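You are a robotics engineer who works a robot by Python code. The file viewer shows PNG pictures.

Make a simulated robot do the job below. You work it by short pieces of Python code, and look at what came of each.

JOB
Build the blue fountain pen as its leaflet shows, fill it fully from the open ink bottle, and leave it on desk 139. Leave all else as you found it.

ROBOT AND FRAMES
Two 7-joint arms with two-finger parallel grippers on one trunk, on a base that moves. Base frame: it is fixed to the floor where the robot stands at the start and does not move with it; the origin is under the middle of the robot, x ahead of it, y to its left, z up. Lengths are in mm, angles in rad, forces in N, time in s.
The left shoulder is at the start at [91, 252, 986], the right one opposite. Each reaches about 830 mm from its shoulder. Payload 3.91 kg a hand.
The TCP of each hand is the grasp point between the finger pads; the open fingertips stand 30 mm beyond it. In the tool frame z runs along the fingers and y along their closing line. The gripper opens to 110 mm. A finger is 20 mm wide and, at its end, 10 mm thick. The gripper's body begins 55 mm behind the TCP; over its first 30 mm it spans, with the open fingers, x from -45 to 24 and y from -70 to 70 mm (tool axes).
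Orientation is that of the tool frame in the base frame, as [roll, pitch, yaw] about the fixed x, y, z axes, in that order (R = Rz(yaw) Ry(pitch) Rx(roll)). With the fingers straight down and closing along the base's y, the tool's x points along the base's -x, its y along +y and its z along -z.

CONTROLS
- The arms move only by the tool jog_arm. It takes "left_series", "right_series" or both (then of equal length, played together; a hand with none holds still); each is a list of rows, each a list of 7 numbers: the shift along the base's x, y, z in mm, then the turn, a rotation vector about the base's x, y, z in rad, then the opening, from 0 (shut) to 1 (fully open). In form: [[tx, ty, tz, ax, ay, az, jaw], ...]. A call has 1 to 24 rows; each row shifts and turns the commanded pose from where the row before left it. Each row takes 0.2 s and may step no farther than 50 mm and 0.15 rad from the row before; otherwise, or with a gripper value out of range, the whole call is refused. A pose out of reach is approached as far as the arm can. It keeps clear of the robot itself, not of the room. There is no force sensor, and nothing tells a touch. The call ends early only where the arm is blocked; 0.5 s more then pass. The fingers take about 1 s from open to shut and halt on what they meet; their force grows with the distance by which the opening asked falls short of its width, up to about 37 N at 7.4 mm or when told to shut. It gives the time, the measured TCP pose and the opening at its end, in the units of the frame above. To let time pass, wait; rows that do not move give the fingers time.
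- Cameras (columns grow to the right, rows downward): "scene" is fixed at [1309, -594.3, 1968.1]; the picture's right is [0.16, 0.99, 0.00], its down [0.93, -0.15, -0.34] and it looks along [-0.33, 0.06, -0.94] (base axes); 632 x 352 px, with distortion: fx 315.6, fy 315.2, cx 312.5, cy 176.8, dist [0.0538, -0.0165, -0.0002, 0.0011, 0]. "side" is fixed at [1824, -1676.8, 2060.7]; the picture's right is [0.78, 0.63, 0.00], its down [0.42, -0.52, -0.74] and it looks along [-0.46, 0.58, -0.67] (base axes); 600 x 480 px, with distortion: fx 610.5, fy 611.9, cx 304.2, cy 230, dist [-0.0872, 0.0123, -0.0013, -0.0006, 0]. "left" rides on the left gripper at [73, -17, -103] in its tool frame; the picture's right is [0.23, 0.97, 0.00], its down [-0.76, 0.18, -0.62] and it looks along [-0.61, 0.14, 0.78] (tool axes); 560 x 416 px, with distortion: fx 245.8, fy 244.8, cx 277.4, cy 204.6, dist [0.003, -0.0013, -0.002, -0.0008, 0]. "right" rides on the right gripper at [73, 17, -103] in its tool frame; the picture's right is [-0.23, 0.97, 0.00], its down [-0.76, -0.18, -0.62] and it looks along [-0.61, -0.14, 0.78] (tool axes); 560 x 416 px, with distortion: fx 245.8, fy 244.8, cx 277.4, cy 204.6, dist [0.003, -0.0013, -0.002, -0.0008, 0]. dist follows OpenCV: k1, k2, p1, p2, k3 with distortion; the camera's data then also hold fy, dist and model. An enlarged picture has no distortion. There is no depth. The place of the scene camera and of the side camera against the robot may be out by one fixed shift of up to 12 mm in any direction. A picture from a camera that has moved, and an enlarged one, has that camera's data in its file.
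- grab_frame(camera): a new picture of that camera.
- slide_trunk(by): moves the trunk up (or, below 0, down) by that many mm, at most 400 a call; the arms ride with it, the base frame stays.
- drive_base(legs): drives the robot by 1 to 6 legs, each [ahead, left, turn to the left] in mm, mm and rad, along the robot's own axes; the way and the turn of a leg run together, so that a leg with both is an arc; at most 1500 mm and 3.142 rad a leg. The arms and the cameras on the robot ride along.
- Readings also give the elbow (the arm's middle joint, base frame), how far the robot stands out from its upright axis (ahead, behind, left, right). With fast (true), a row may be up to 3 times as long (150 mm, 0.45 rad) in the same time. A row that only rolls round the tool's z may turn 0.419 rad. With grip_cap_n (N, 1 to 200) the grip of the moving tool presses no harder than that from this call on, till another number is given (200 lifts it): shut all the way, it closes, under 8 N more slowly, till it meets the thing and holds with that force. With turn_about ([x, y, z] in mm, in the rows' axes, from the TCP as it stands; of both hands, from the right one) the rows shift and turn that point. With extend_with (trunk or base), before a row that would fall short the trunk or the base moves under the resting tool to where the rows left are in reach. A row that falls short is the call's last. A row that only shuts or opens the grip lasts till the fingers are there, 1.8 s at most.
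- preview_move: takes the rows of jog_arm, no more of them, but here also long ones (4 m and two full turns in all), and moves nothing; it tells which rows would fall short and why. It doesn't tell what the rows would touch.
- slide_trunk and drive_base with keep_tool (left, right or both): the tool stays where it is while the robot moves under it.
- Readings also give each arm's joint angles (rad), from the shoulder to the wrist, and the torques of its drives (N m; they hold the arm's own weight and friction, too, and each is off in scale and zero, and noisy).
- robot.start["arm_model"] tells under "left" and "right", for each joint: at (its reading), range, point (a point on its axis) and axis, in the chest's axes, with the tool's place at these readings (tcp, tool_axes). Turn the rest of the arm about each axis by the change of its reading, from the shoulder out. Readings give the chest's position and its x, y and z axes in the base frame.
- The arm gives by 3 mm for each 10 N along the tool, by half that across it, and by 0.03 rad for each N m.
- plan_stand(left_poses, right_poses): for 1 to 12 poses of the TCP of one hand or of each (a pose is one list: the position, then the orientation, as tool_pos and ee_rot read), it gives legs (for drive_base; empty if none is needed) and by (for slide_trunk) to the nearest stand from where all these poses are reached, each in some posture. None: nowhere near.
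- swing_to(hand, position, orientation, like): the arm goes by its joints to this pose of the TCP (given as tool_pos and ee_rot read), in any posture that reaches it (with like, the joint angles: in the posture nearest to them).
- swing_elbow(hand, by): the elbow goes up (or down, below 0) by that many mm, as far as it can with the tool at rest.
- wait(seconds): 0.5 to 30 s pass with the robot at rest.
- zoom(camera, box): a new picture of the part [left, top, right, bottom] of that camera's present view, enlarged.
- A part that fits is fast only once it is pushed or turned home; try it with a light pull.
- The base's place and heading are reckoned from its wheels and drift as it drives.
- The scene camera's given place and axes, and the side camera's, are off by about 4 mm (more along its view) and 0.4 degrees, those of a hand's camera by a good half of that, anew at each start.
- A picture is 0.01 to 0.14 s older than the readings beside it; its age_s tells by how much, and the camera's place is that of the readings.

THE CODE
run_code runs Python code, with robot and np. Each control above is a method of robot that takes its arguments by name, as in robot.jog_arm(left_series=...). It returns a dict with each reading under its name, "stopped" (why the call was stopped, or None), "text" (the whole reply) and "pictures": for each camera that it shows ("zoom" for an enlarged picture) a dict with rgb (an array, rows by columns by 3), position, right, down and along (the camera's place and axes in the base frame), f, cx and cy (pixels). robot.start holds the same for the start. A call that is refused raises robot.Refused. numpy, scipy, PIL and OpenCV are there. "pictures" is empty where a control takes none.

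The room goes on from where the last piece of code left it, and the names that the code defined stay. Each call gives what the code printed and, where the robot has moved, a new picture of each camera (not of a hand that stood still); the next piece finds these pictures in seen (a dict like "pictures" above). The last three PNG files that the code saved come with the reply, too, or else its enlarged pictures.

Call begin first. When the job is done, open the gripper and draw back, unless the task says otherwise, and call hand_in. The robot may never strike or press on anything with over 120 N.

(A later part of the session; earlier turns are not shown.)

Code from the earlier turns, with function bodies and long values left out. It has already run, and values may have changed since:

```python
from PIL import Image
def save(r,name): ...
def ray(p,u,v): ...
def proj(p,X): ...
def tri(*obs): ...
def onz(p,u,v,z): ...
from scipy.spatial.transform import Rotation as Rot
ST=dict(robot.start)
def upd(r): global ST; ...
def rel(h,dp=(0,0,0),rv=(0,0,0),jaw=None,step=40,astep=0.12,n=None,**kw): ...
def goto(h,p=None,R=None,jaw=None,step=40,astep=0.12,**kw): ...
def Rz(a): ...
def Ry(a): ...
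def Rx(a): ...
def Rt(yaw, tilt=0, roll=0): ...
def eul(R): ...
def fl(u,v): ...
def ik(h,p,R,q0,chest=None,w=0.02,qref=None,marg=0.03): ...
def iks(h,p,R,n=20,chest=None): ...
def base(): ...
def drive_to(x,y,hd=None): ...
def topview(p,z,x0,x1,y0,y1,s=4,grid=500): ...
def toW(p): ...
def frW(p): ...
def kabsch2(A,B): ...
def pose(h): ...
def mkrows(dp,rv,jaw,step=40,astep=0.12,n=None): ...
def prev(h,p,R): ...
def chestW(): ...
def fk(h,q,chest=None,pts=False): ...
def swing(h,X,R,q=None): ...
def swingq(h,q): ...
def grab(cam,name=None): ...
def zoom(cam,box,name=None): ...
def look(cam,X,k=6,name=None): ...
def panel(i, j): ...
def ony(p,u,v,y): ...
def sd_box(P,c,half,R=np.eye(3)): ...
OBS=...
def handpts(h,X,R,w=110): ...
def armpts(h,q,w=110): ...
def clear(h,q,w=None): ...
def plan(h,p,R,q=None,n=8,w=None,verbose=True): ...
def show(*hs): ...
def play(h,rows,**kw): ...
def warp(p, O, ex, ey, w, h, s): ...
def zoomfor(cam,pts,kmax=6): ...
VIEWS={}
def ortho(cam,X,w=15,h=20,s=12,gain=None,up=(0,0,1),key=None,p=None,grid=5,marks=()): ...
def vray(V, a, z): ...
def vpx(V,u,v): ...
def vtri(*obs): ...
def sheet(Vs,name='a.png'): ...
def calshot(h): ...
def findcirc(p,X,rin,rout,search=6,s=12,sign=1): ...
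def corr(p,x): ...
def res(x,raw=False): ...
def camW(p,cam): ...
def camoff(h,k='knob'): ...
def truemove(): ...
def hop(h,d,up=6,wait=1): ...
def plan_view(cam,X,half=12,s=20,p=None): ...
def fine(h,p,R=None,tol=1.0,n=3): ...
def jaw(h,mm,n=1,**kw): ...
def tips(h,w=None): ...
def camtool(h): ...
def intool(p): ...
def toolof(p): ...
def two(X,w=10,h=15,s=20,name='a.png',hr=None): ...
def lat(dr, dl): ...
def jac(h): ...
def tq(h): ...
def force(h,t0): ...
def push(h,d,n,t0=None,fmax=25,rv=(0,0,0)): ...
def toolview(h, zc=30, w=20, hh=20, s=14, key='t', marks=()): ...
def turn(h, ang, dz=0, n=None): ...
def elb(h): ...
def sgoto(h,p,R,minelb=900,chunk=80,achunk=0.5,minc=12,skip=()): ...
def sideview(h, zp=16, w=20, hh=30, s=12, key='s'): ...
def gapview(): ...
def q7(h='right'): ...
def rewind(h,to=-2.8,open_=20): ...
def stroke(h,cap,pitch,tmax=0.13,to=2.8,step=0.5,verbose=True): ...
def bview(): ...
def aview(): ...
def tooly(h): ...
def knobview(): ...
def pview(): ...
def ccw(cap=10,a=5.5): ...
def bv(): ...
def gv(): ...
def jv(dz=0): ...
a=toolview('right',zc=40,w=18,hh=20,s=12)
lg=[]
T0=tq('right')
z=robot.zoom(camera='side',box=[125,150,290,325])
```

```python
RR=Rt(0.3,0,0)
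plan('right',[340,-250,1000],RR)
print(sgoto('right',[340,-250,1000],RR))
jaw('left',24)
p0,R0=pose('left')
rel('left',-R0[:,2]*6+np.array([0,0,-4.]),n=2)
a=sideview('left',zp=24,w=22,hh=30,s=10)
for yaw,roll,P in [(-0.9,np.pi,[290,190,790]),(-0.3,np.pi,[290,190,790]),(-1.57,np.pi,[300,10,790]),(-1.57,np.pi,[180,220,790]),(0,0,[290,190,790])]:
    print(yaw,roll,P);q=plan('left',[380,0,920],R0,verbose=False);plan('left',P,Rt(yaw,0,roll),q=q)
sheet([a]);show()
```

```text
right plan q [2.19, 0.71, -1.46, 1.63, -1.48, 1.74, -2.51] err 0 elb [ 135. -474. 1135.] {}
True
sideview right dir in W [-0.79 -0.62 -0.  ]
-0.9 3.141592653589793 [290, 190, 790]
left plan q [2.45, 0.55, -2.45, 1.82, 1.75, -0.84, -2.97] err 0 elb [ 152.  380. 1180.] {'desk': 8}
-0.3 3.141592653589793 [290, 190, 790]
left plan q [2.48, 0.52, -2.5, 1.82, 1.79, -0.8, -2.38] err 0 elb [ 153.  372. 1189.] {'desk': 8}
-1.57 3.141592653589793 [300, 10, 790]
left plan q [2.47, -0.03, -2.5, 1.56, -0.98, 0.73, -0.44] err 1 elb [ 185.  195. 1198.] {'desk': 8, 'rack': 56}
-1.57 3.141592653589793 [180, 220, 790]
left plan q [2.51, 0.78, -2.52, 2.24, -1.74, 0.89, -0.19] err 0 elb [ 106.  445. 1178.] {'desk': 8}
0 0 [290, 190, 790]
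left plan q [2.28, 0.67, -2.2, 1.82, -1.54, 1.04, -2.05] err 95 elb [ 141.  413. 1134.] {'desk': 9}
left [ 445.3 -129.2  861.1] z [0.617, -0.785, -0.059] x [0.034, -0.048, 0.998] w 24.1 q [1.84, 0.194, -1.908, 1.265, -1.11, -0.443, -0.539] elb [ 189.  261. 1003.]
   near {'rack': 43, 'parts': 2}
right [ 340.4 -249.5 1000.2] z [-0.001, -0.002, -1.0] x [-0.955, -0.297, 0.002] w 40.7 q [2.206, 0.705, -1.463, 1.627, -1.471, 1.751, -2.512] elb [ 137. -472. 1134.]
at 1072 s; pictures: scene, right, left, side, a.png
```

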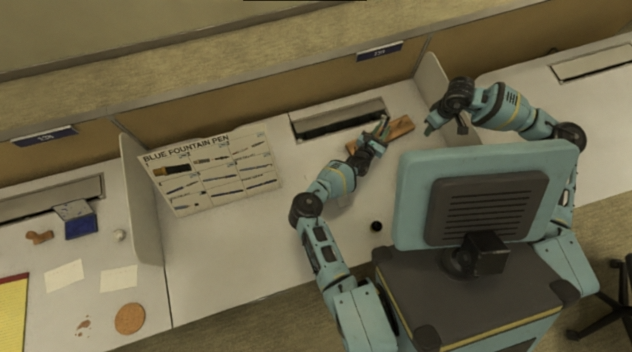

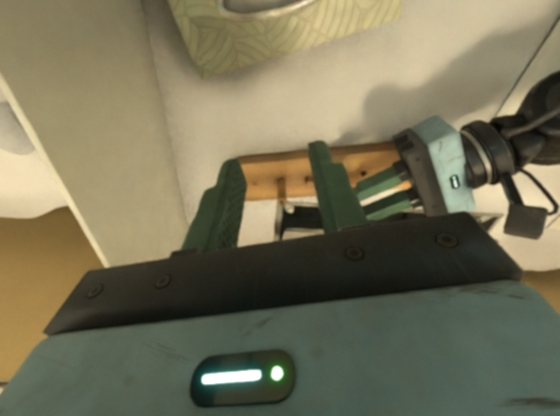

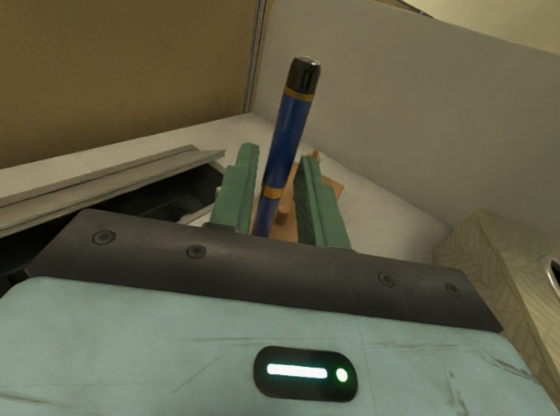

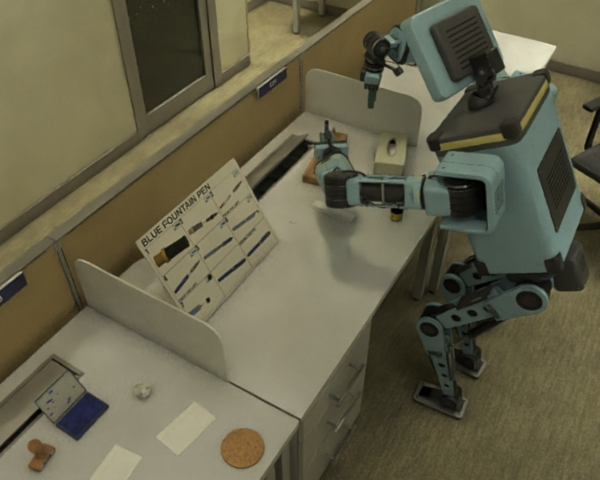

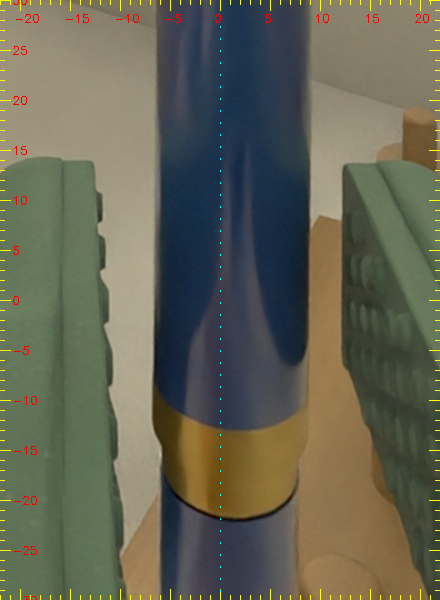

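```python
rel('left',VIEWS['s']['ex']*0.4,n=1)
print(jaw('left',0,grip_cap_n=25));TL=tq('left')
push('left',[0,0,2],3,TL,fmax=8)
push('left',[0,0,6],4,TL,fmax=8)
rel('left',[0,0,35],step=12)
show()
print({k:[np.round(x).tolist() if np.ndim(x) else x for x in v] for k,v in OBS.items()})
```

```text
14.1
1 cmd [0 0 2] got [-0.8  0.2  2. ] z 863.0 F [ 0.8 -1.3 -0.8] w 14.1 t7 0.05
2 cmd [0 0 4] got [-0.5  0.   5.1] z 866.1 F [ 1.4 -1.3 -0.5] w 14.1 t7 0.02
3 cmd [0 0 6] got [-0.1 -0.6  6.5] z 867.5 F [ 0.8 -1.  -0.3] w 14.1 t7 0.0
1 cmd [0 0 6] got [-0.6  2.   6.2] z 873.7 F [ 0.7 -1.2 -0.1] w 14.1 t7 0.14
2 cmd [ 0  0 12] got [-2.   0.9 11.8] z 879.3 F [ 1.6 -1.8 -1. ] w 14.1 t7 0.07
3 cmd [ 0  0 18] got [-2.2  0.4 19.4] z 886.9 F [ 1.5 -1.9 -0.3] w 14.1 t7 0.05
4 cmd [ 0  0 24] got [-1.   1.2 24.4] z 891.9 F [ 0.8 -1.5 -0.7] w 14.1 t7 0.03
left [ 443.5 -128.7  927.3] z [0.619, -0.783, -0.061] x [0.035, -0.05, 0.998] w 14.1 q [1.986, 0.232, -1.918, 1.403, -0.848, -0.431, -0.703] elb [ 197.  274. 1050.]
right [ 340.4 -249.5 1000.1] z [-0.001, -0.002, -1.0] x [-0.955, -0.297, 0.002] w 40.7 q [2.206, 0.705, -1.463, 1.627, -1.471, 1.751, -2.512] elb [ 137. -472. 1134.]
{'desk': [[350, 0, 735], [350, 2000, 15], [[1.0, 0.0, 0.0], [0.0, 1.0, 0.0], [0.0, 0.0, 1.0]]], 'divider': [[450, -402, 850], [255, 14, 105], [[1.0, 0.0, 0.0], [0.0, 1.0, 0.0], [0.0, 0.0, 1.0]]], 'tissue': [[252, -238, 792], [55, 118, 44], [[1.0, -0.0, 0.0], [0.0, 1.0, 0.0], [0.0, 0.0, 1.0]]], 'leaflet': [[470, 508, 878], [12, 212, 155], [[1.0, 0.0, 0.0], [0.0, 1.0, 0.0], [-0.0, 0.0, 1.0]]], 'bottle': [[111, 6, 782], [23, 23, 33], [[1.0, 0.0, 0.0], [0.0, 1.0, 0.0], [0.0, 0.0, 1.0]]], 'rack': [[464, -153, 763], [35, 150, 14], [[1.0, -0.0, 0.0], [0.0, 1.0, 0.0], [0.0, 0.0, 1.0]]], 'parts': [[472, -193, 810], [8,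 52, 42], [[1.0, -0.0, 0.0], [0.0, 1.0, 0.0], [0.0, 0.0, 1.0]]], 'partition': [[720, 0, 500], [22, 2000, 500], [[1.0, 0.0, 0.0], [0.0, 1.0, 0.0], [0.0, 0.0, 1.0]]], 'flap': [[590, 30, 765], [45, 175, 25], [[1.0, 0.0, 0.0], [0.0, 1.0, 0.0], [0.0, 0.0, 1.0]]]}
at 1078 s; pictures: scene, left, side
```

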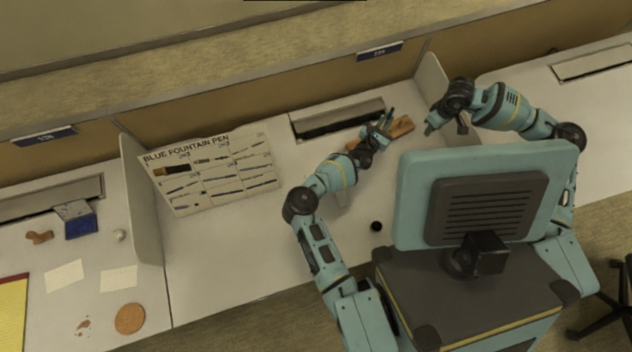

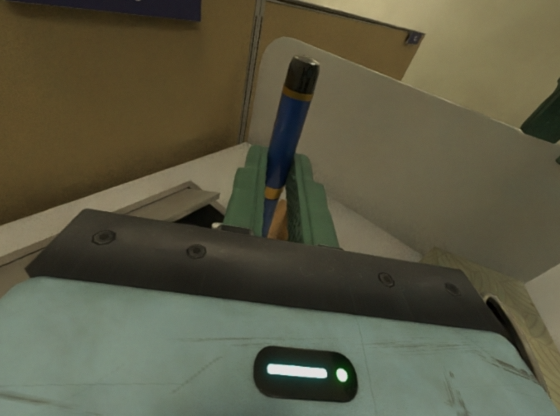

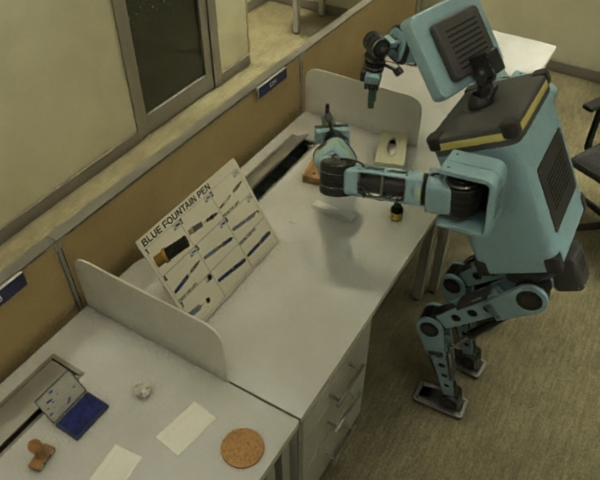

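```python
R=Rt(0.6,1.0,np.pi)
plan('right',[360,-240,960],R)
R2=Rt(0.5,0.0,0)
print(pose('right')[1]@np.array([-0.61,-0.14,0.78]))
z=robot.zoom(camera='side',box=[290,90,380,200]);Image.fromarray(z['pictures']['zoom']['rgb']).save('b.png')
z=robot.zoom(camera='scene',box=[335,85,445,175]);Image.fromarray(z['pictures']['zoom']['rgb']).save('a.png')
```

```text
right plan q [1.73, 1.11, -1.26, 2.12, -2.19, 0.73, 0.57] err 0 elb [  30. -566. 1046.] {'divider': 40}
[ 0.62  0.05 -0.78]
at 1078 s; pictures: b.png, a.png
```

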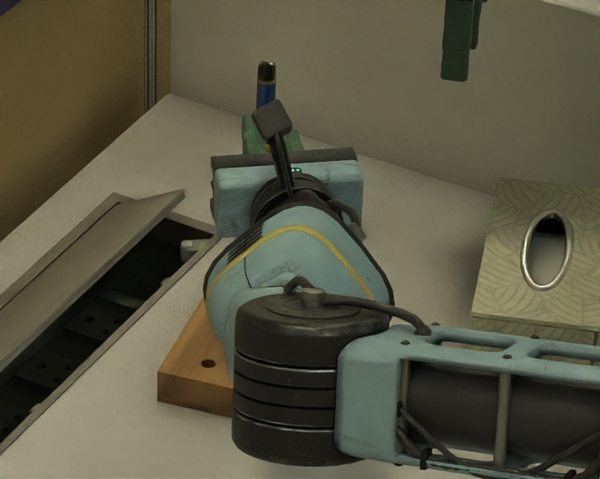

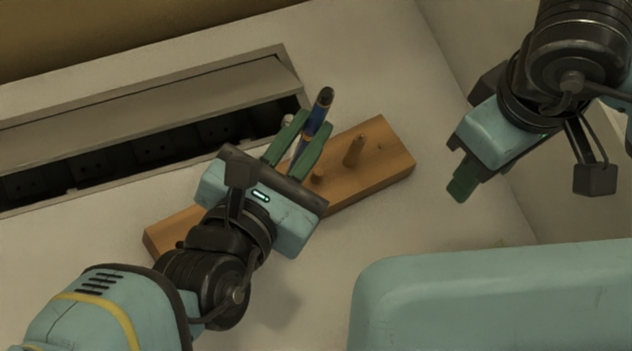

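```python
R0=pose('left')[1]
plan('left',[330,-60,930],R0)
print(sgoto('left',[330,-60,930],R0))
p,R=pose('left');X=p+R[:,2]*24
sheet([ortho('right',X+[0,0,-25],w=30,h=100,s=4.5,key='r',grid=10)])
show()
```

```text
left plan q [2.08, 0.5, -2.07, 1.98, -0.69, -0.72, -0.93] err 0 elb [ 172.  360. 1082.] {}
True
r right ex [ 0.91 -0.41  0.  ] elev 46 dist 280 size 270 900
left [330.8 -58.2 931.5] z [0.626, -0.778, -0.061] x [0.036, -0.049, 0.998] w 14.1 q [2.105, 0.501, -2.079, 1.99, -0.674, -0.737, -0.935] elb [ 172.  361. 1084.]
right [ 340.4 -249.6 1000.3] z [-0.002, -0.001, -1.0] x [-0.955, -0.297, 0.002] w 40.7 q [2.213, 0.705, -1.459, 1.627, -1.47, 1.756, -2.51] elb [ 139. -471. 1132.]
at 1080 s; pictures: scene, left, side, a.png
```

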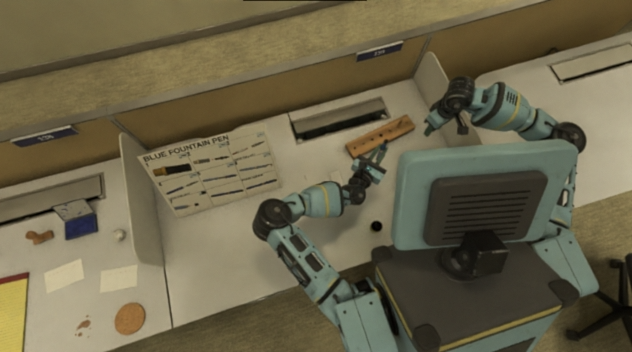

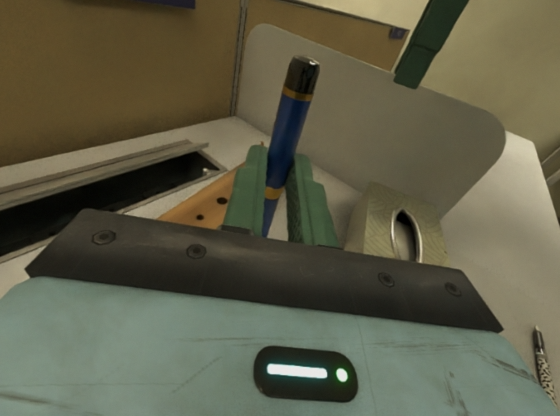

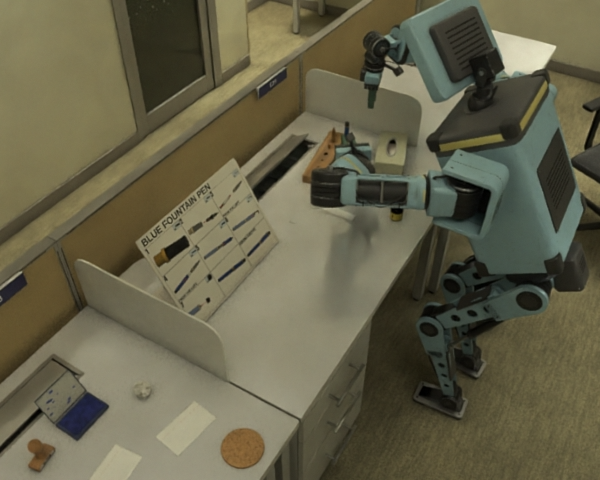

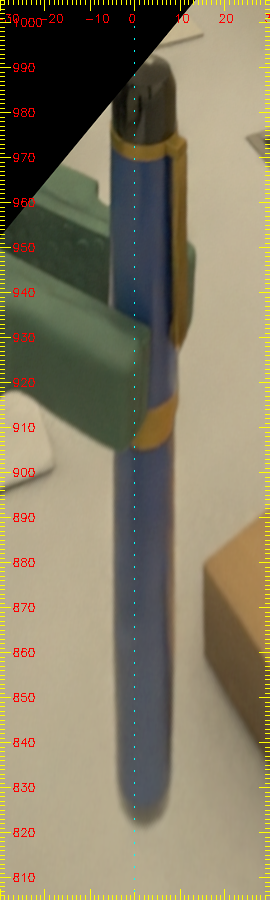

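```python
YD=-1.35
Rh=Rt(YD,np.pi/2-0.06,np.pi)
q=plan('left',[260,60,930],Rh)
q=plan('left',[240,140,900],Rt(YD,0.75,np.pi),q=q)
q=plan('left',[230,190,850],Rt(YD,-0.02,np.pi),q=q)
q=plan('left',[230,190,783],Rt(YD,-0.02,np.pi),q=q)
Image.fromarray(plan_view('scene',[230,150,750],half=220,s=1.5)).save('a.png')
```

```text
left plan q [2.31, 0.87, -2.36, 2.05, -2.05, -0.58, 0.24] err 0 elb [  99.  464. 1124.] {}
left plan q [2.35, 1.1, -2.06, 2.18, -1.27, 0.59, -0.51] err 32 elb [  41.  509. 1126.] {}
left plan q [2.5, 0.75, -2.25, 2.11, -1.5, 1.11, -0.11] err 0 elb [ 113.  434. 1181.] {}
left plan q [2.36, 0.7, -2.31, 2.04, -1.65, 1.0, -0.06] err 0 elb [ 132.  422. 1146.] {'desk': 2}
at 1080 s; pictures: a.png
```

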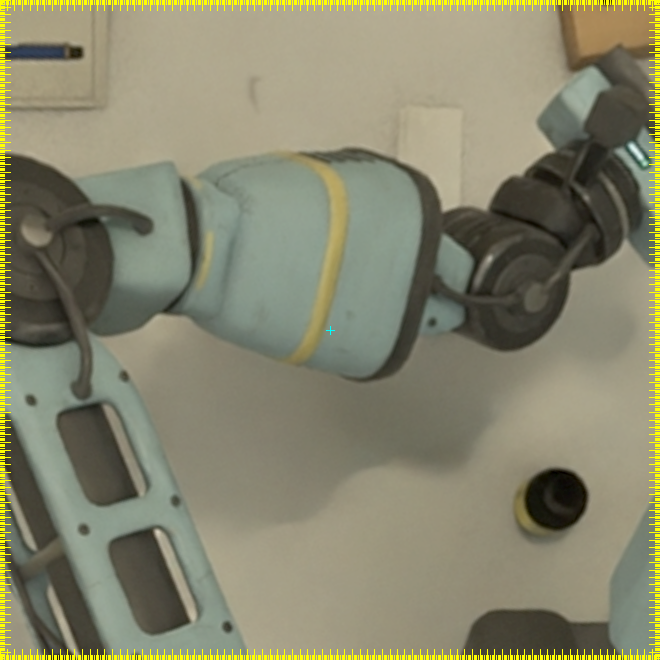

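```python
def trial(way):
    q=None
    for P,yaw,t in way:
        q=plan('left',P,Rt(yaw,t,np.pi),q=q,n=16)
    print()
trial([([300,-10,930],-1.35,1.5),([300,30,910],-1.35,1.1),([290,60,890],-1.35,0.75),([280,100,870],-1.35,0.4),([270,140,850],-1.35,-0.02),([230,190,783],-1.35,-0.02)])
trial([([320,-30,930],-0.9,1.5),([320,0,910],-0.9,1.1),([310,40,890],-0.9,0.75),([290,90,870],-1.0,0.4),([270,140,850],-1.2,-0.02),([230,190,783],-1.35,-0.02)])
trial([([300,-30,930],-1.2,1.5),([300,-10,910],-1.2,1.1),([300,20,890],-1.2,0.75),([290,80,870],-1.2,0.4),([270,140,850],-1.2,-0.02),([230,190,783],-1.35,-0.02)])
```

```text
left plan q [2.19, 0.67, -2.17, 1.9, -1.94, -0.48, 0.22] err 0 elb [ 144.  412. 1104.] {}
left plan q [2.54, 0.58, -2.5, 1.95, -2.07, -0.32, 0.54] err 0 elb [ 138.  392. 1199.] {}
left plan q [2.62, 0.55, -2.54, 2.0, -2.83, -0.12, 1.34] err 17 elb [ 133.  383. 1222.] {}
left plan q [2.41, 0.71, -2.12, 1.98, -1.38, 0.77, -0.23] err 30 elb [ 128.  423. 1163.] {}
left plan q [2.48, 0.55, -2.24, 1.92, -1.39, 1.06, -0.14] err 0 elb [ 150.  377. 1191.] {}
left plan q [2.41, 0.66, -2.38, 2.04, -1.62, 0.94, -0.05] err 0 elb [ 136.  413. 1160.] {'desk': 2}

left plan q [2.12, 0.59, -2.1, 2.06, -0.72, -0.71, -0.92] err 0 elb [ 159.  388. 1087.] {}
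left plan q [2.47, 0.51, -2.36, 2.09, -0.23, -0.5, -1.03] err 0 elb [ 155.  369. 1186.] {}
left plan q [2.69, 0.4, -2.54, 2.08, 0.38, -0.26, -1.4] err 0 elb [ 141.  338. 1250.] {}
left plan q [2.69, 0.46, -2.5, 2.02, 1.73, -0.43, -2.83] err 0 elb [ 135.  355. 1247.] {}
left plan q [2.33, 0.62, -2.04, 1.97, 1.57, -1.22, -2.97] err 15 elb [ 149.  396. 1150.] {}
left plan q [2.51, 0.55, -2.54, 2.11, 1.43, -0.8, -2.97] err 17 elb [ 146.  382. 1192.] {'desk': -1}

left plan q [1.98, 0.71, -1.92, 1.98, -1.36, -0.3, -0.44] err 0 elb [ 137.  419. 1055.] {}
left plan q [2.44, 0.57, -2.32, 2.02, -0.85, -0.19, -0.61] err 0 elb [ 151.  384. 1174.] {}
left plan q [2.67, 0.39, -2.53, 1.99, -0.71, 0.01, -0.53] err 0 elb [ 146.  333. 1245.] {}
left plan q [2.7, 0.4, -2.54, 1.96, -1.08, 0.39, -0.16] err 0 elb [ 139.  339. 1254.] {}
left plan q [2.68, 0.35, -2.54, 1.92, -1.14, 0.79, -0.1] err 0 elb [ 146.  323. 1252.] {}
left plan q [2.52, 0.56, -2.54, 2.04, -1.54, 0.79, -0.05] err 0 elb [ 144.  385. 1192.] {'desk': 2}
at 1080 s; pictures: none, as the robot has not moved
```

```python
for P,yaw,t in [([300,-30,930],-1.2,1.5),([300,-10,915],-1.2,1.1),([300,20,900],-1.2,0.75),([290,80,880],-1.2,0.4),([270,140,860],-1.2,-0.02)]:
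    r=goto('left',P,Rt(yaw,t,np.pi),step=15,astep=0.06)
    p,R=pose('left');e=np.linalg.norm(p-P);ea=np.linalg.norm(Rot.from_matrix(R@Rt(yaw,t,np.pi).T).as_rotvec())
    print(p,'err %.1f %.3f'%(e,ea),r['stopped'],ST['left_joint angles'],ST['left_width'])
    if e>6 or ea>0.05 or r['stopped']: print(r['text']);break
show()
```

```text
[298.91 -30.05 929.8 ] err 1.1 0.007 None [1.958, 0.707, -1.904, 1.976, -1.388, -0.302, -0.428] 14.1
[300.36 -10.81 914.7 ] err 0.9 0.006 None [2.431, 0.574, -2.307, 2.023, -0.813, -0.176, -0.656] 14.1
[302.21  21.24 901.  ] err 2.7 0.008 None [2.684, 0.391, -2.527, 1.991, -0.648, 0.03, -0.579] 14.1
[289.23  78.84 879.8 ] err 1.4 0.010 None [2.707, 0.421, -2.522, 1.981, -1.117, 0.396, -0.126] 14.1
[268.19 140.88 859.8 ] err 2.0 0.006 None [2.628, 0.44, -2.424, 1.925, -1.229, 0.906, -0.047] 14.1
left [268.2 140.9 859.8] z [-0.011, 0.019, -1.0] x [0.367, -0.93, -0.022] w 14.1 q [2.628, 0.44, -2.424, 1.925, -1.229, 0.906, -0.047] elb [ 146.  347. 1238.]
right [ 340.4 -249.4 1000.2] z [-0.001, -0.002, -1.0] x [-0.955, -0.297, 0.002] w 40.7 q [2.208, 0.705, -1.461, 1.627, -1.471, 1.752, -2.512] elb [ 138. -474. 1131.]
at 1089 s; pictures: scene, left, side
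```

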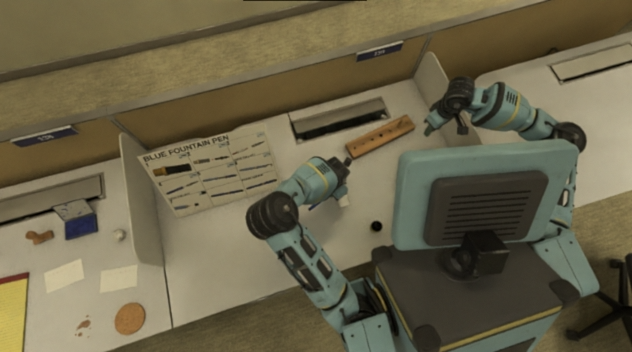

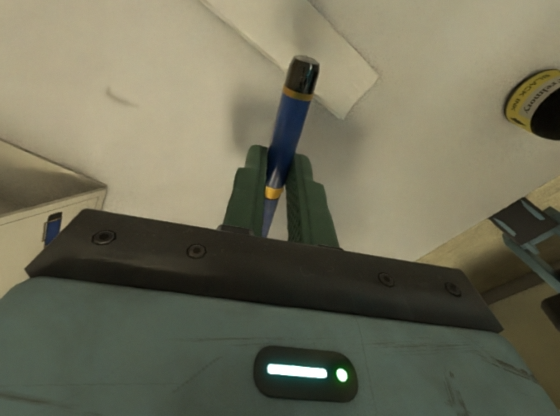

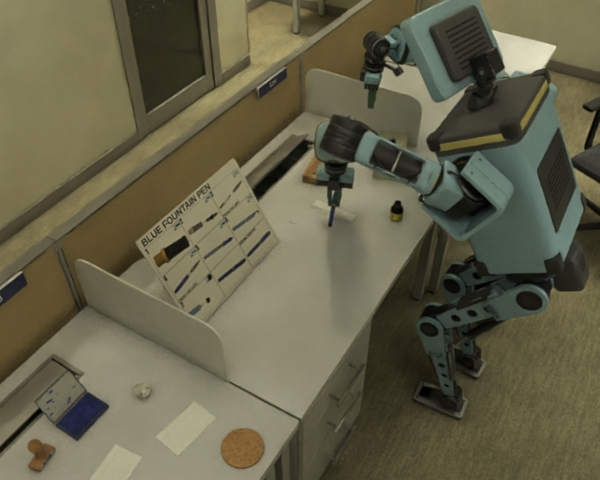

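```python
RD=Rt(-1.3,-0.025,np.pi)
goto('left',[235,200,835],RD,step=20);goto('left',[235,200,800],RD,step=10);print(fine('left',[235,200,800],RD))
TL=tq('left')
push('left',[0,0,-3],3,TL,fmax=3)
push('left',[0,0,-1],10,TL,fmax=3)
z=robot.zoom(camera='side',box=[285,190,365,270]);Image.fromarray(z['pictures']['zoom']['rgb']).save('b.png')
```

```text
[-0.18 -0.82 -0.4 ]
1 cmd [ 0  0 -3] got [-0.8  0.9 -2.3] z 797.3 F [-1.   1.1  1.4] w 14.1 t7 0.12
2 cmd [ 0  0 -6] got [-1.2  2.2 -6.8] z 792.8 F [-0.6  0.5  1.3] w 14.1 t7 0.06
3 cmd [ 0  0 -9] got [-1.4  2.8 -9.1] z 790.5 F [-0.2  1.2  0.8] w 14.1 t7 0.12
1 cmd [ 0  0 -1] got [ 1.6 -1.7 -2.9] z 787.6 F [-1.   1.1  2.1] w 14.1 t7 0.13
2 cmd [ 0  0 -2] got [ 1.5 -1.4 -2.5] z 788.0 F [-0.4  1.   2.1] w 14.1 t7 0.09
3 cmd [ 0  0 -3] got [ 1.4 -1.3 -2.6] z 787.9 F [-0.3  0.4  0.5] w 14.1 t7 0.03
4 cmd [ 0  0 -4] got [ 1.4 -1.2 -4.9] z 785.6 F [-0.2  1.1  1. ] w 14.1 t7 0.08
5 cmd [ 0  0 -5] got [ 1.8 -1.9 -4.7] z 785.8 F [-0.6  0.8  1.3] w 14.1 t7 0.09
6 cmd [ 0  0 -6] got [ 1.8 -1.9 -5.1] z 785.4 F [-0.3  0.8  2.5] w 14.1 t7 0.11
7 cmd [ 0  0 -7] got [ 2.3 -2.  -5.7] z 784.8 F [-0.9  1.3  5.7] w 14.1 t7 0.08
at 1097 s; pictures: scene, left, side, b.png
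```

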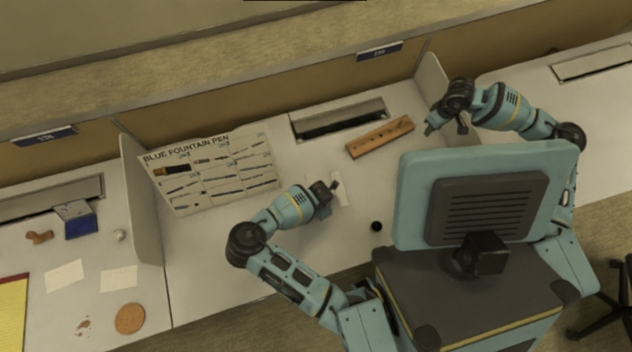

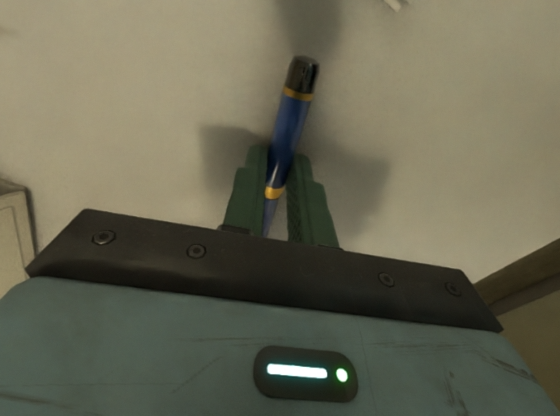

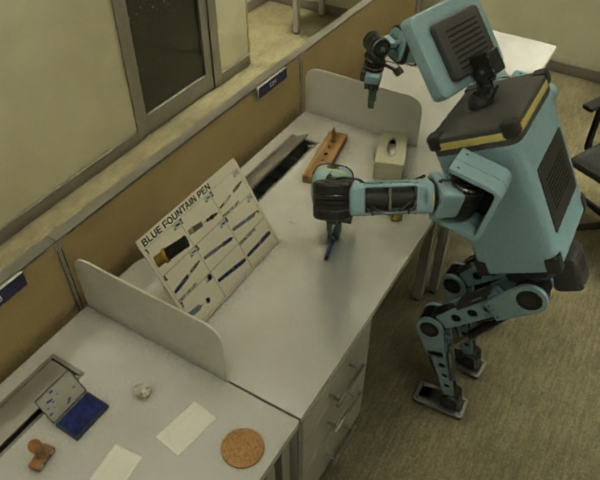

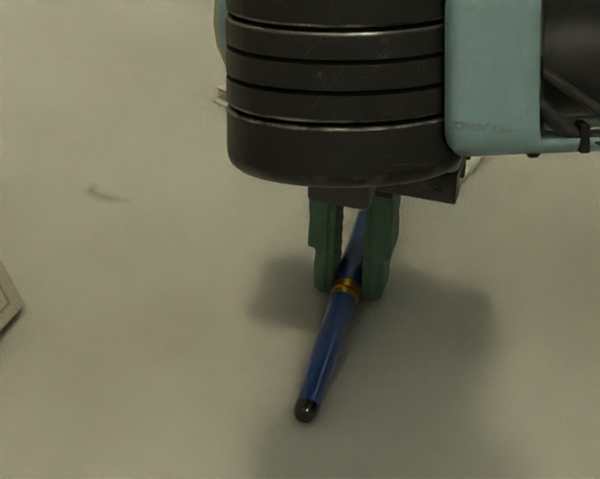

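```python
for w in (16,20,26,36,50):
    jaw('left',w,n=2)
upd(robot.wait(seconds=1.0))
a=grab('left')['rgb']
rel('left',[0,0,20],step=7)
rel('left',[0,0,70],step=20)
upd(robot.wait(seconds=2.0))
Image.fromarray(a).save('a.png')
z=robot.zoom(camera='side',box=[285,200,365,280]);Image.fromarray(z['pictures']['zoom']['rgb']).save('b.png')
show()
```

```text
left [233.7 200.5 872.6] z [-0.009, 0.026, -1.0] x [0.267, -0.963, -0.027] w 50.1 q [2.445, 0.838, -2.107, 2.105, -1.501, 1.25, -0.108] elb [  98.  455. 1165.]
right [ 340.4 -249.5 1000.2] z [-0.001, -0.002, -1.0] x [-0.955, -0.297, 0.002] w 40.7 q [2.213, 0.705, -1.463, 1.627, -1.468, 1.752, -2.512] elb [ 137. -475. 1132.]
at 1107 s; pictures: scene, left, side, a.png, b.png
```

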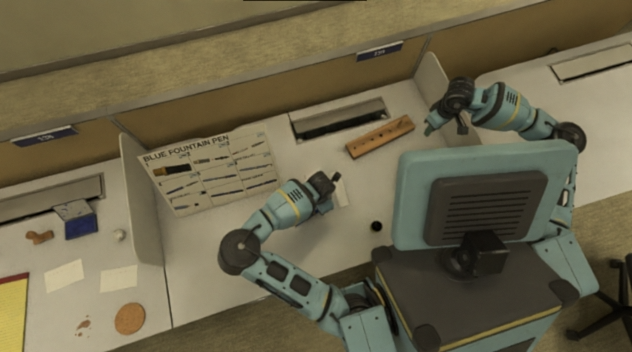

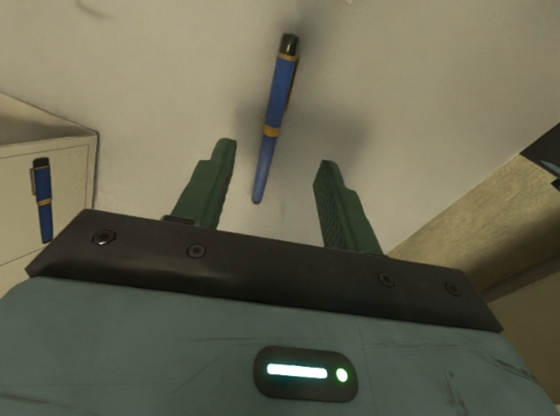

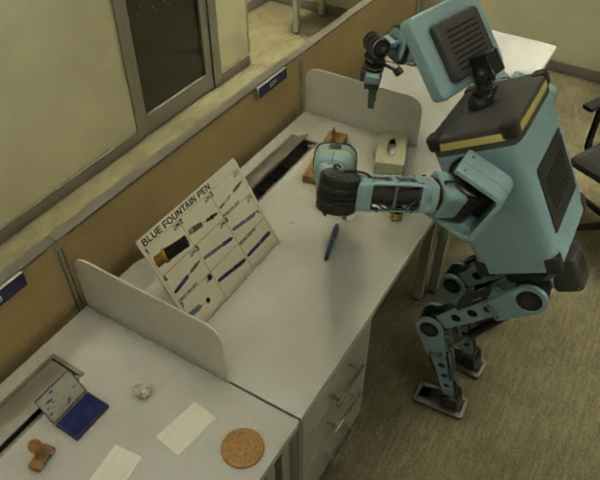

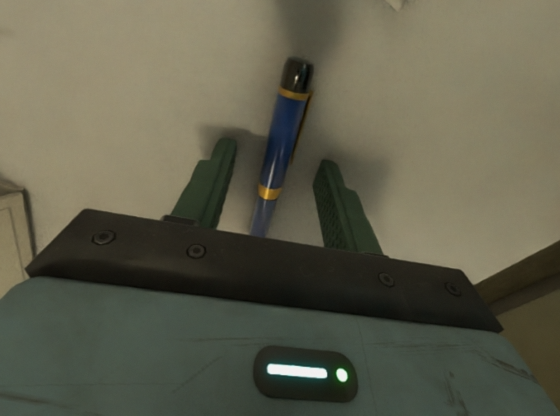

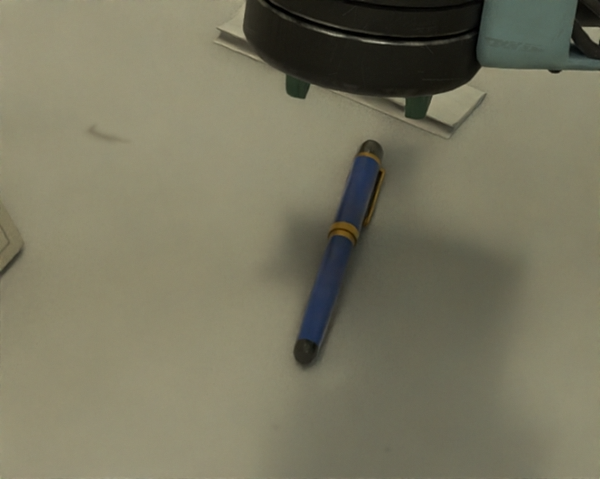

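```python
z=robot.zoom(camera='left',box=[160,20,400,215]);A=z['pictures']['zoom']['rgb']
z=robot.zoom(camera='left',box=[0,140,150,255]);B=z['pictures']['zoom']['rgb']
sheet([A,B],'a.png')
jaw('left',110);jaw('right',110)
plan('left',[200,260,990],Rt(-1.3,0.3,np.pi))
plan('right',[230,-250,1020],Rt(0.3,0.0,0))
```

```text
left plan q [2.77, 1.29, -2.06, 2.24, -1.24, 1.31, 1.44] err 0 elb [ -30.  536. 1160.] {}
right plan q [2.13, 0.66, -1.2, 2.41, -1.41, 1.98, -2.97] err 126 elb [ 145. -463. 1117.] {}
at 1108 s; pictures: scene, right, left, side, a.png
```

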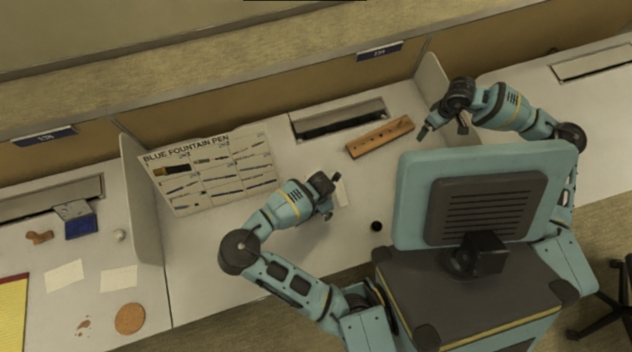

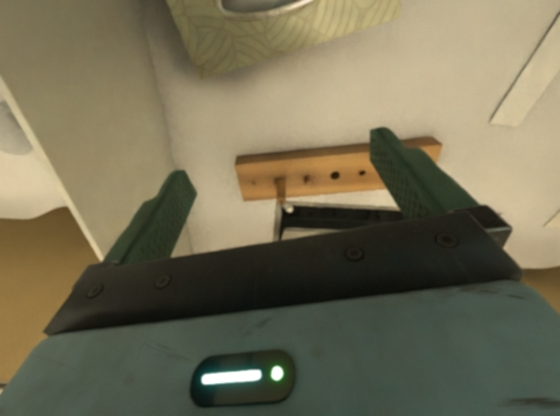

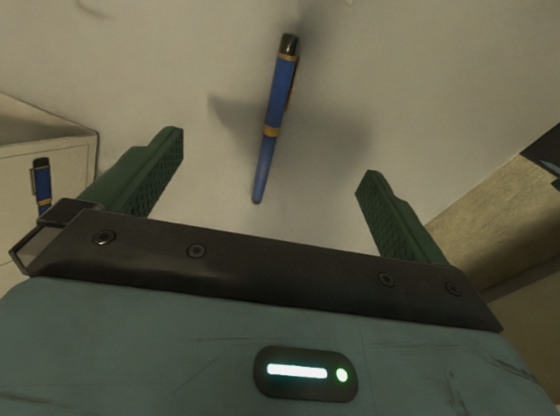

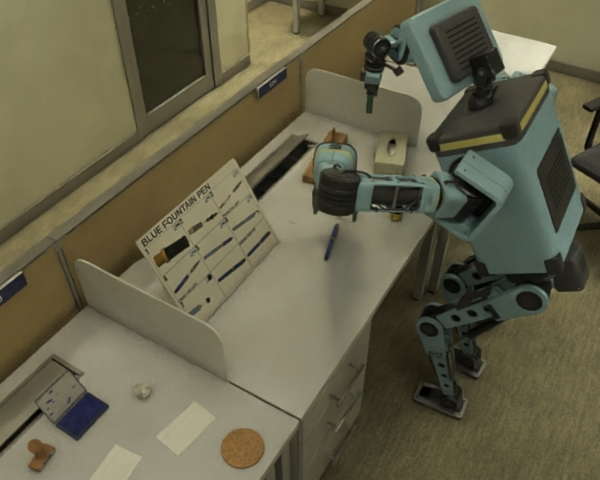

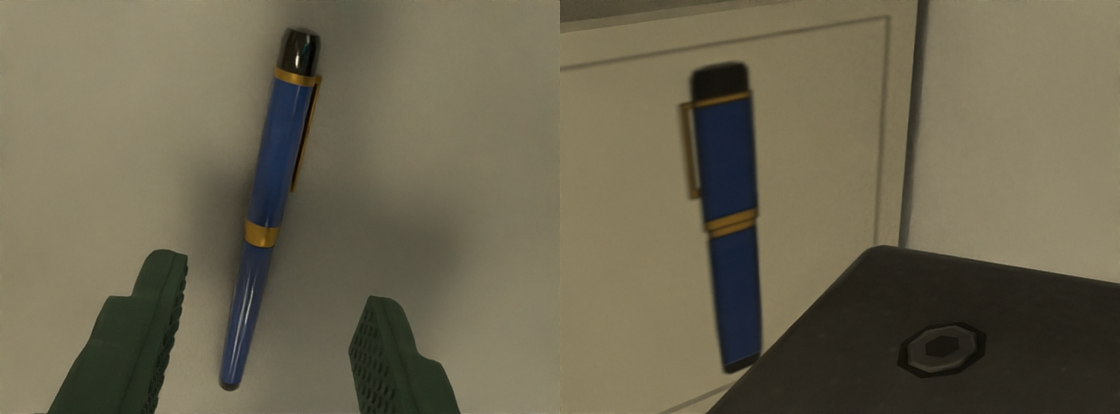

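```python
R=Rt(-1.3,0.3,np.pi)
plan('left',[250,150,990],R)
print(sgoto('left',[250,150,990],R))
upd(robot.wait(seconds=3.0))
S0=robot.start['pictures']
n1=grab('scene')['rgb'];n2=grab('side')['rgb']
Image.fromarray(np.vstack([S0['scene']['rgb'],n1])).resize((1106,1232),Image.LANCZOS).save('a.png')
Image.fromarray(np.hstack([S0['side']['rgb'],n2])).save('b.png')
z=robot.zoom(camera='side',box=[280,115,450,275]);Image.fromarray(z['pictures']['zoom']['rgb']).save('c.png')
show()
```

```text
left plan q [2.7, 0.87, -2.05, 2.1, -1.21, 1.09, 1.64] err 0 elb [  70.  461. 1219.] {}
True
left [251.5 150.9 991.6] z [0.103, -0.273, -0.956] x [0.861, 0.507, -0.052] w 109.5 q [2.644, 0.885, -1.995, 2.1, -1.236, 1.126, 1.651] elb [  71.  466. 1209.]
right [ 340.2 -249.8 1000.3] z [0.002, 0.005, -1.0] x [-0.955, -0.297, -0.003] w 109.8 q [2.224, 0.712, -1.485, 1.628, -1.456, 1.731, -2.513] elb [ 134. -475. 1138.]
at 1116 s; pictures: scene, left, side, a.png, b.png, c.png
```

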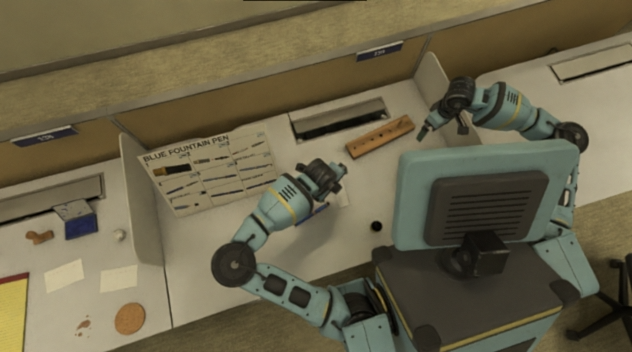

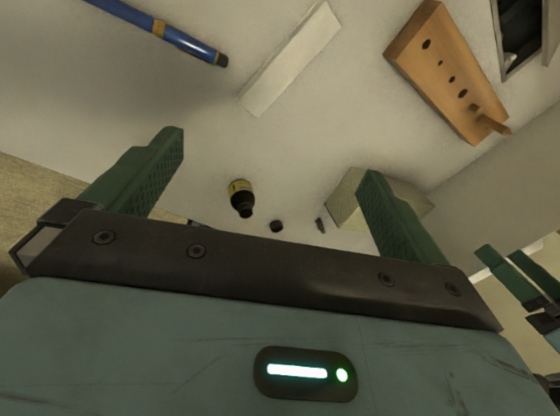

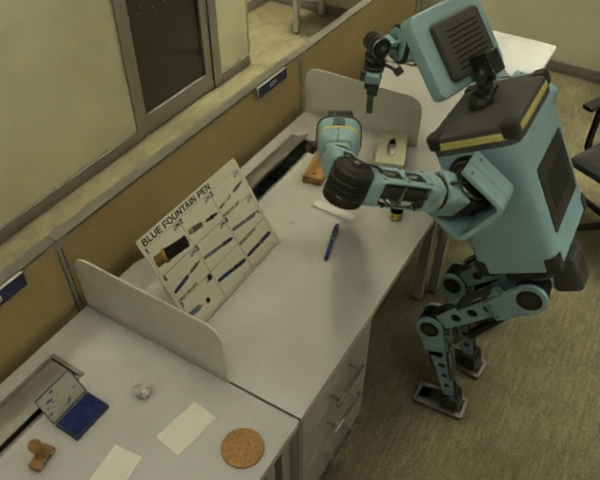

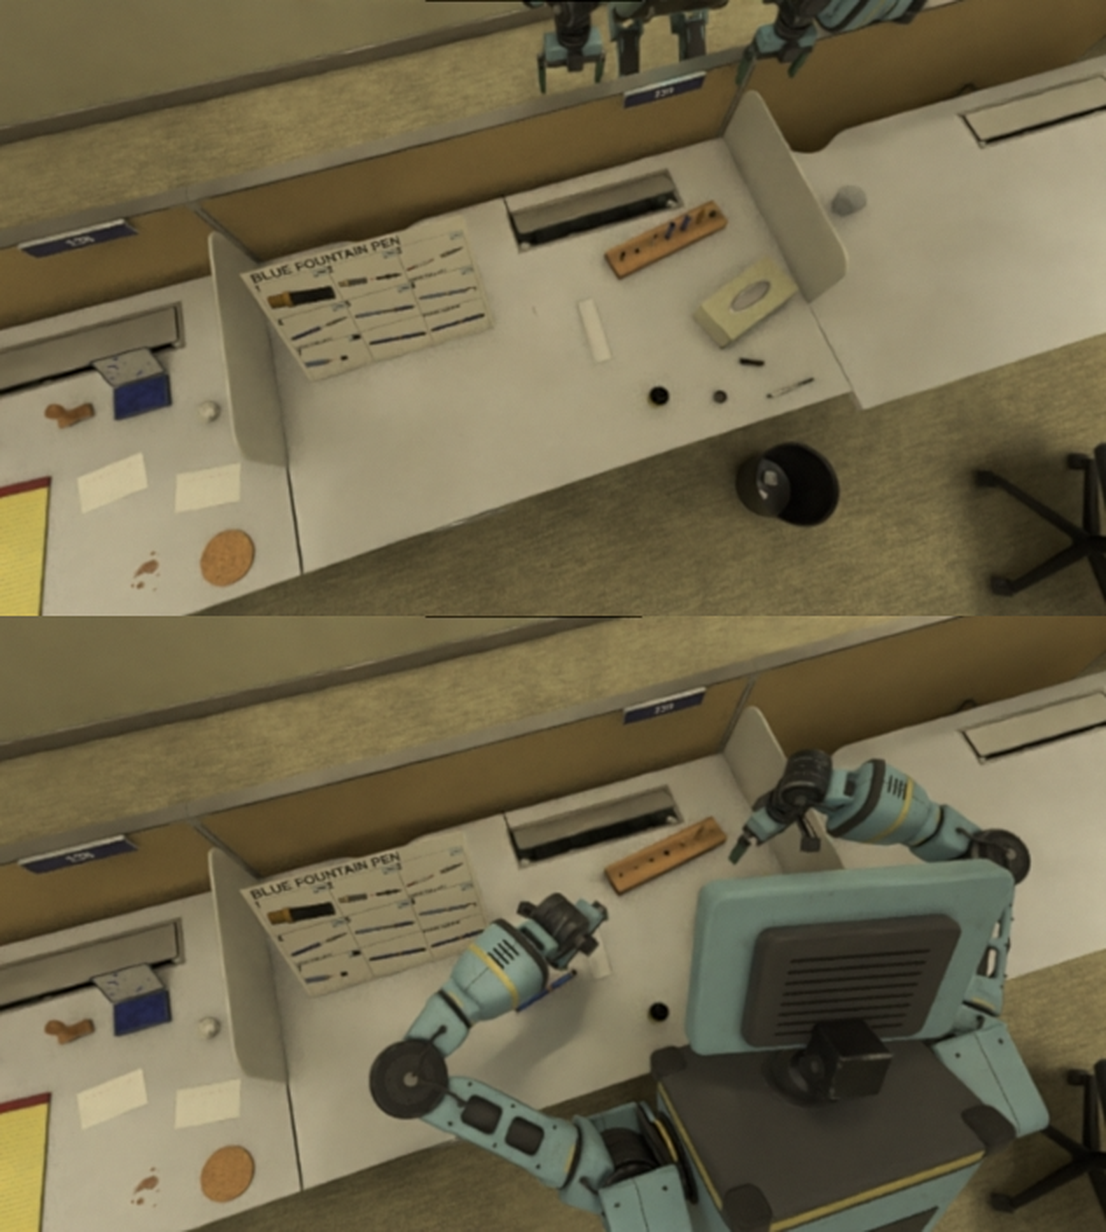

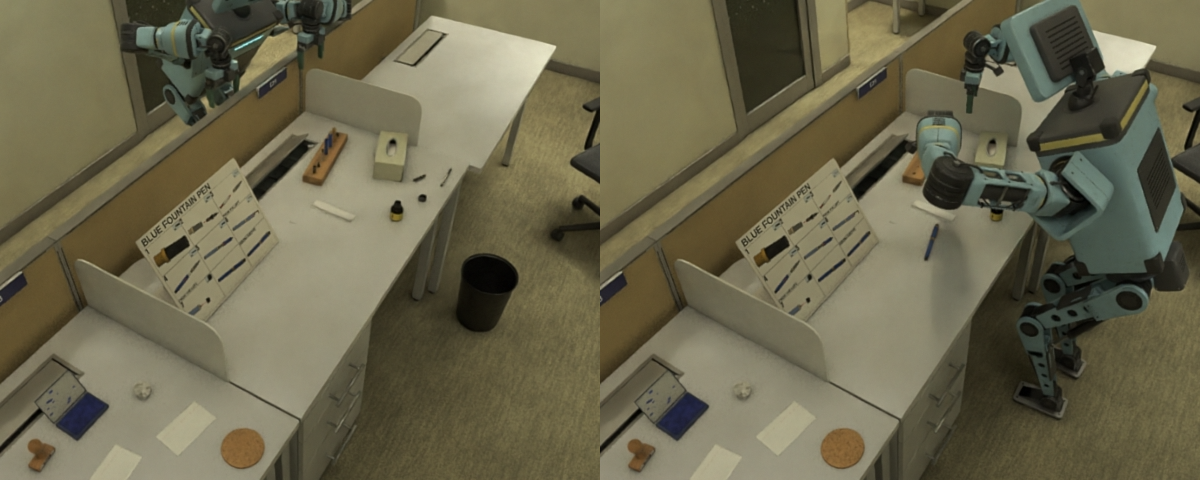

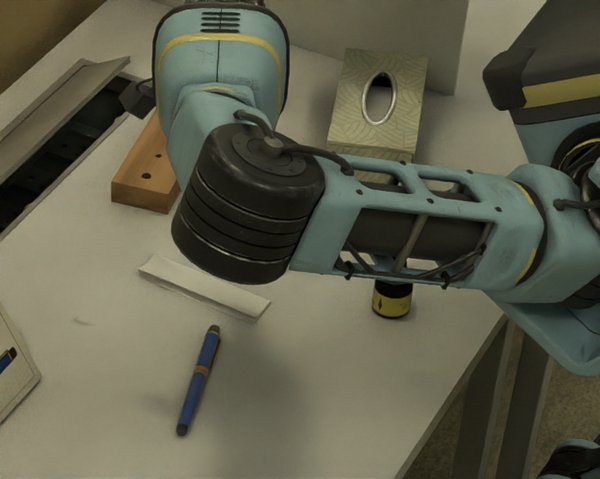

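```python
z=robot.zoom(camera='side',box=[400,230,600,390]);A=z['pictures']['zoom']['rgb']
B=np.array(Image.fromarray(S0['side']['rgb'][230:390,400:600]).resize((A.shape[1],A.shape[0]),Image.LANCZOS))
sheet([(255*(B/255.)**0.6).astype('u1'),(255*(A/255.)**0.6).astype('u1')],'a.png')
z=robot.zoom(camera='scene',box=[345,32,415,71]);Image.fromarray(z['pictures']['zoom']['rgb']).save('b.png')
z=robot.zoom(camera='left',box=[200,150,360,270]);Image.fromarray(z['pictures']['zoom']['rgb']).save('c.png')
```

```text
at 1116 s; pictures: a.png, b.png, c.png
```

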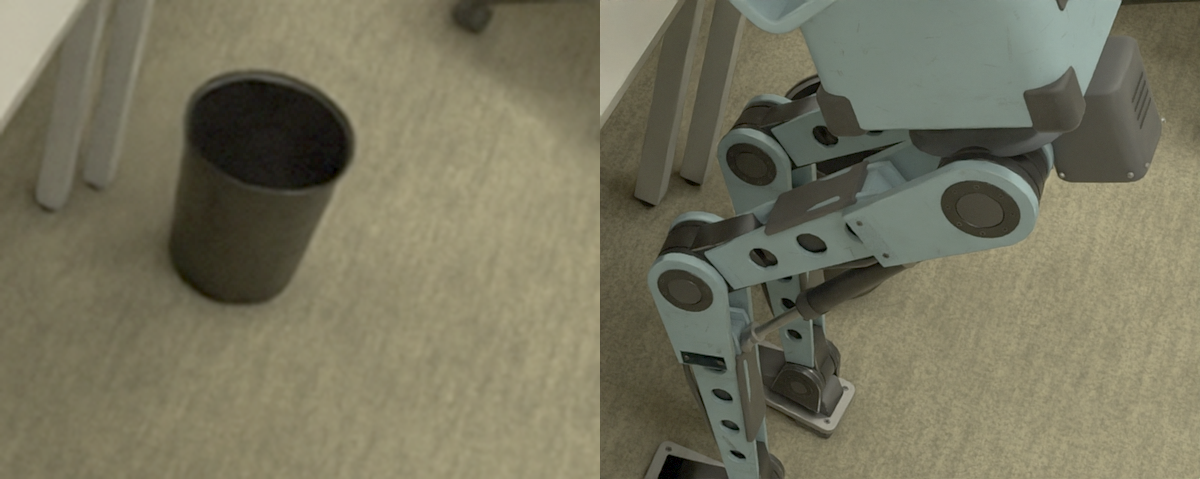

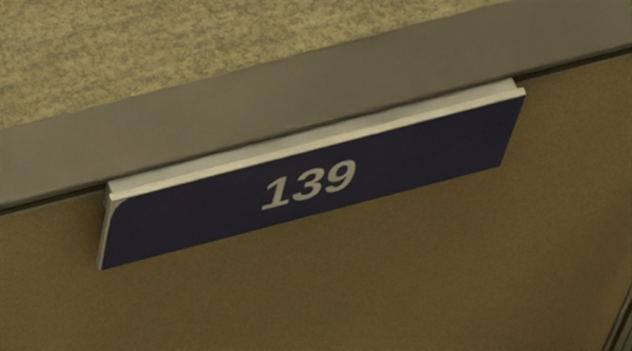

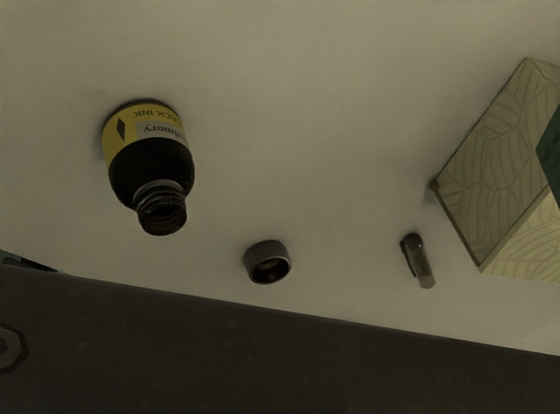

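Request:
hand_in()

```text
Handed in.
```

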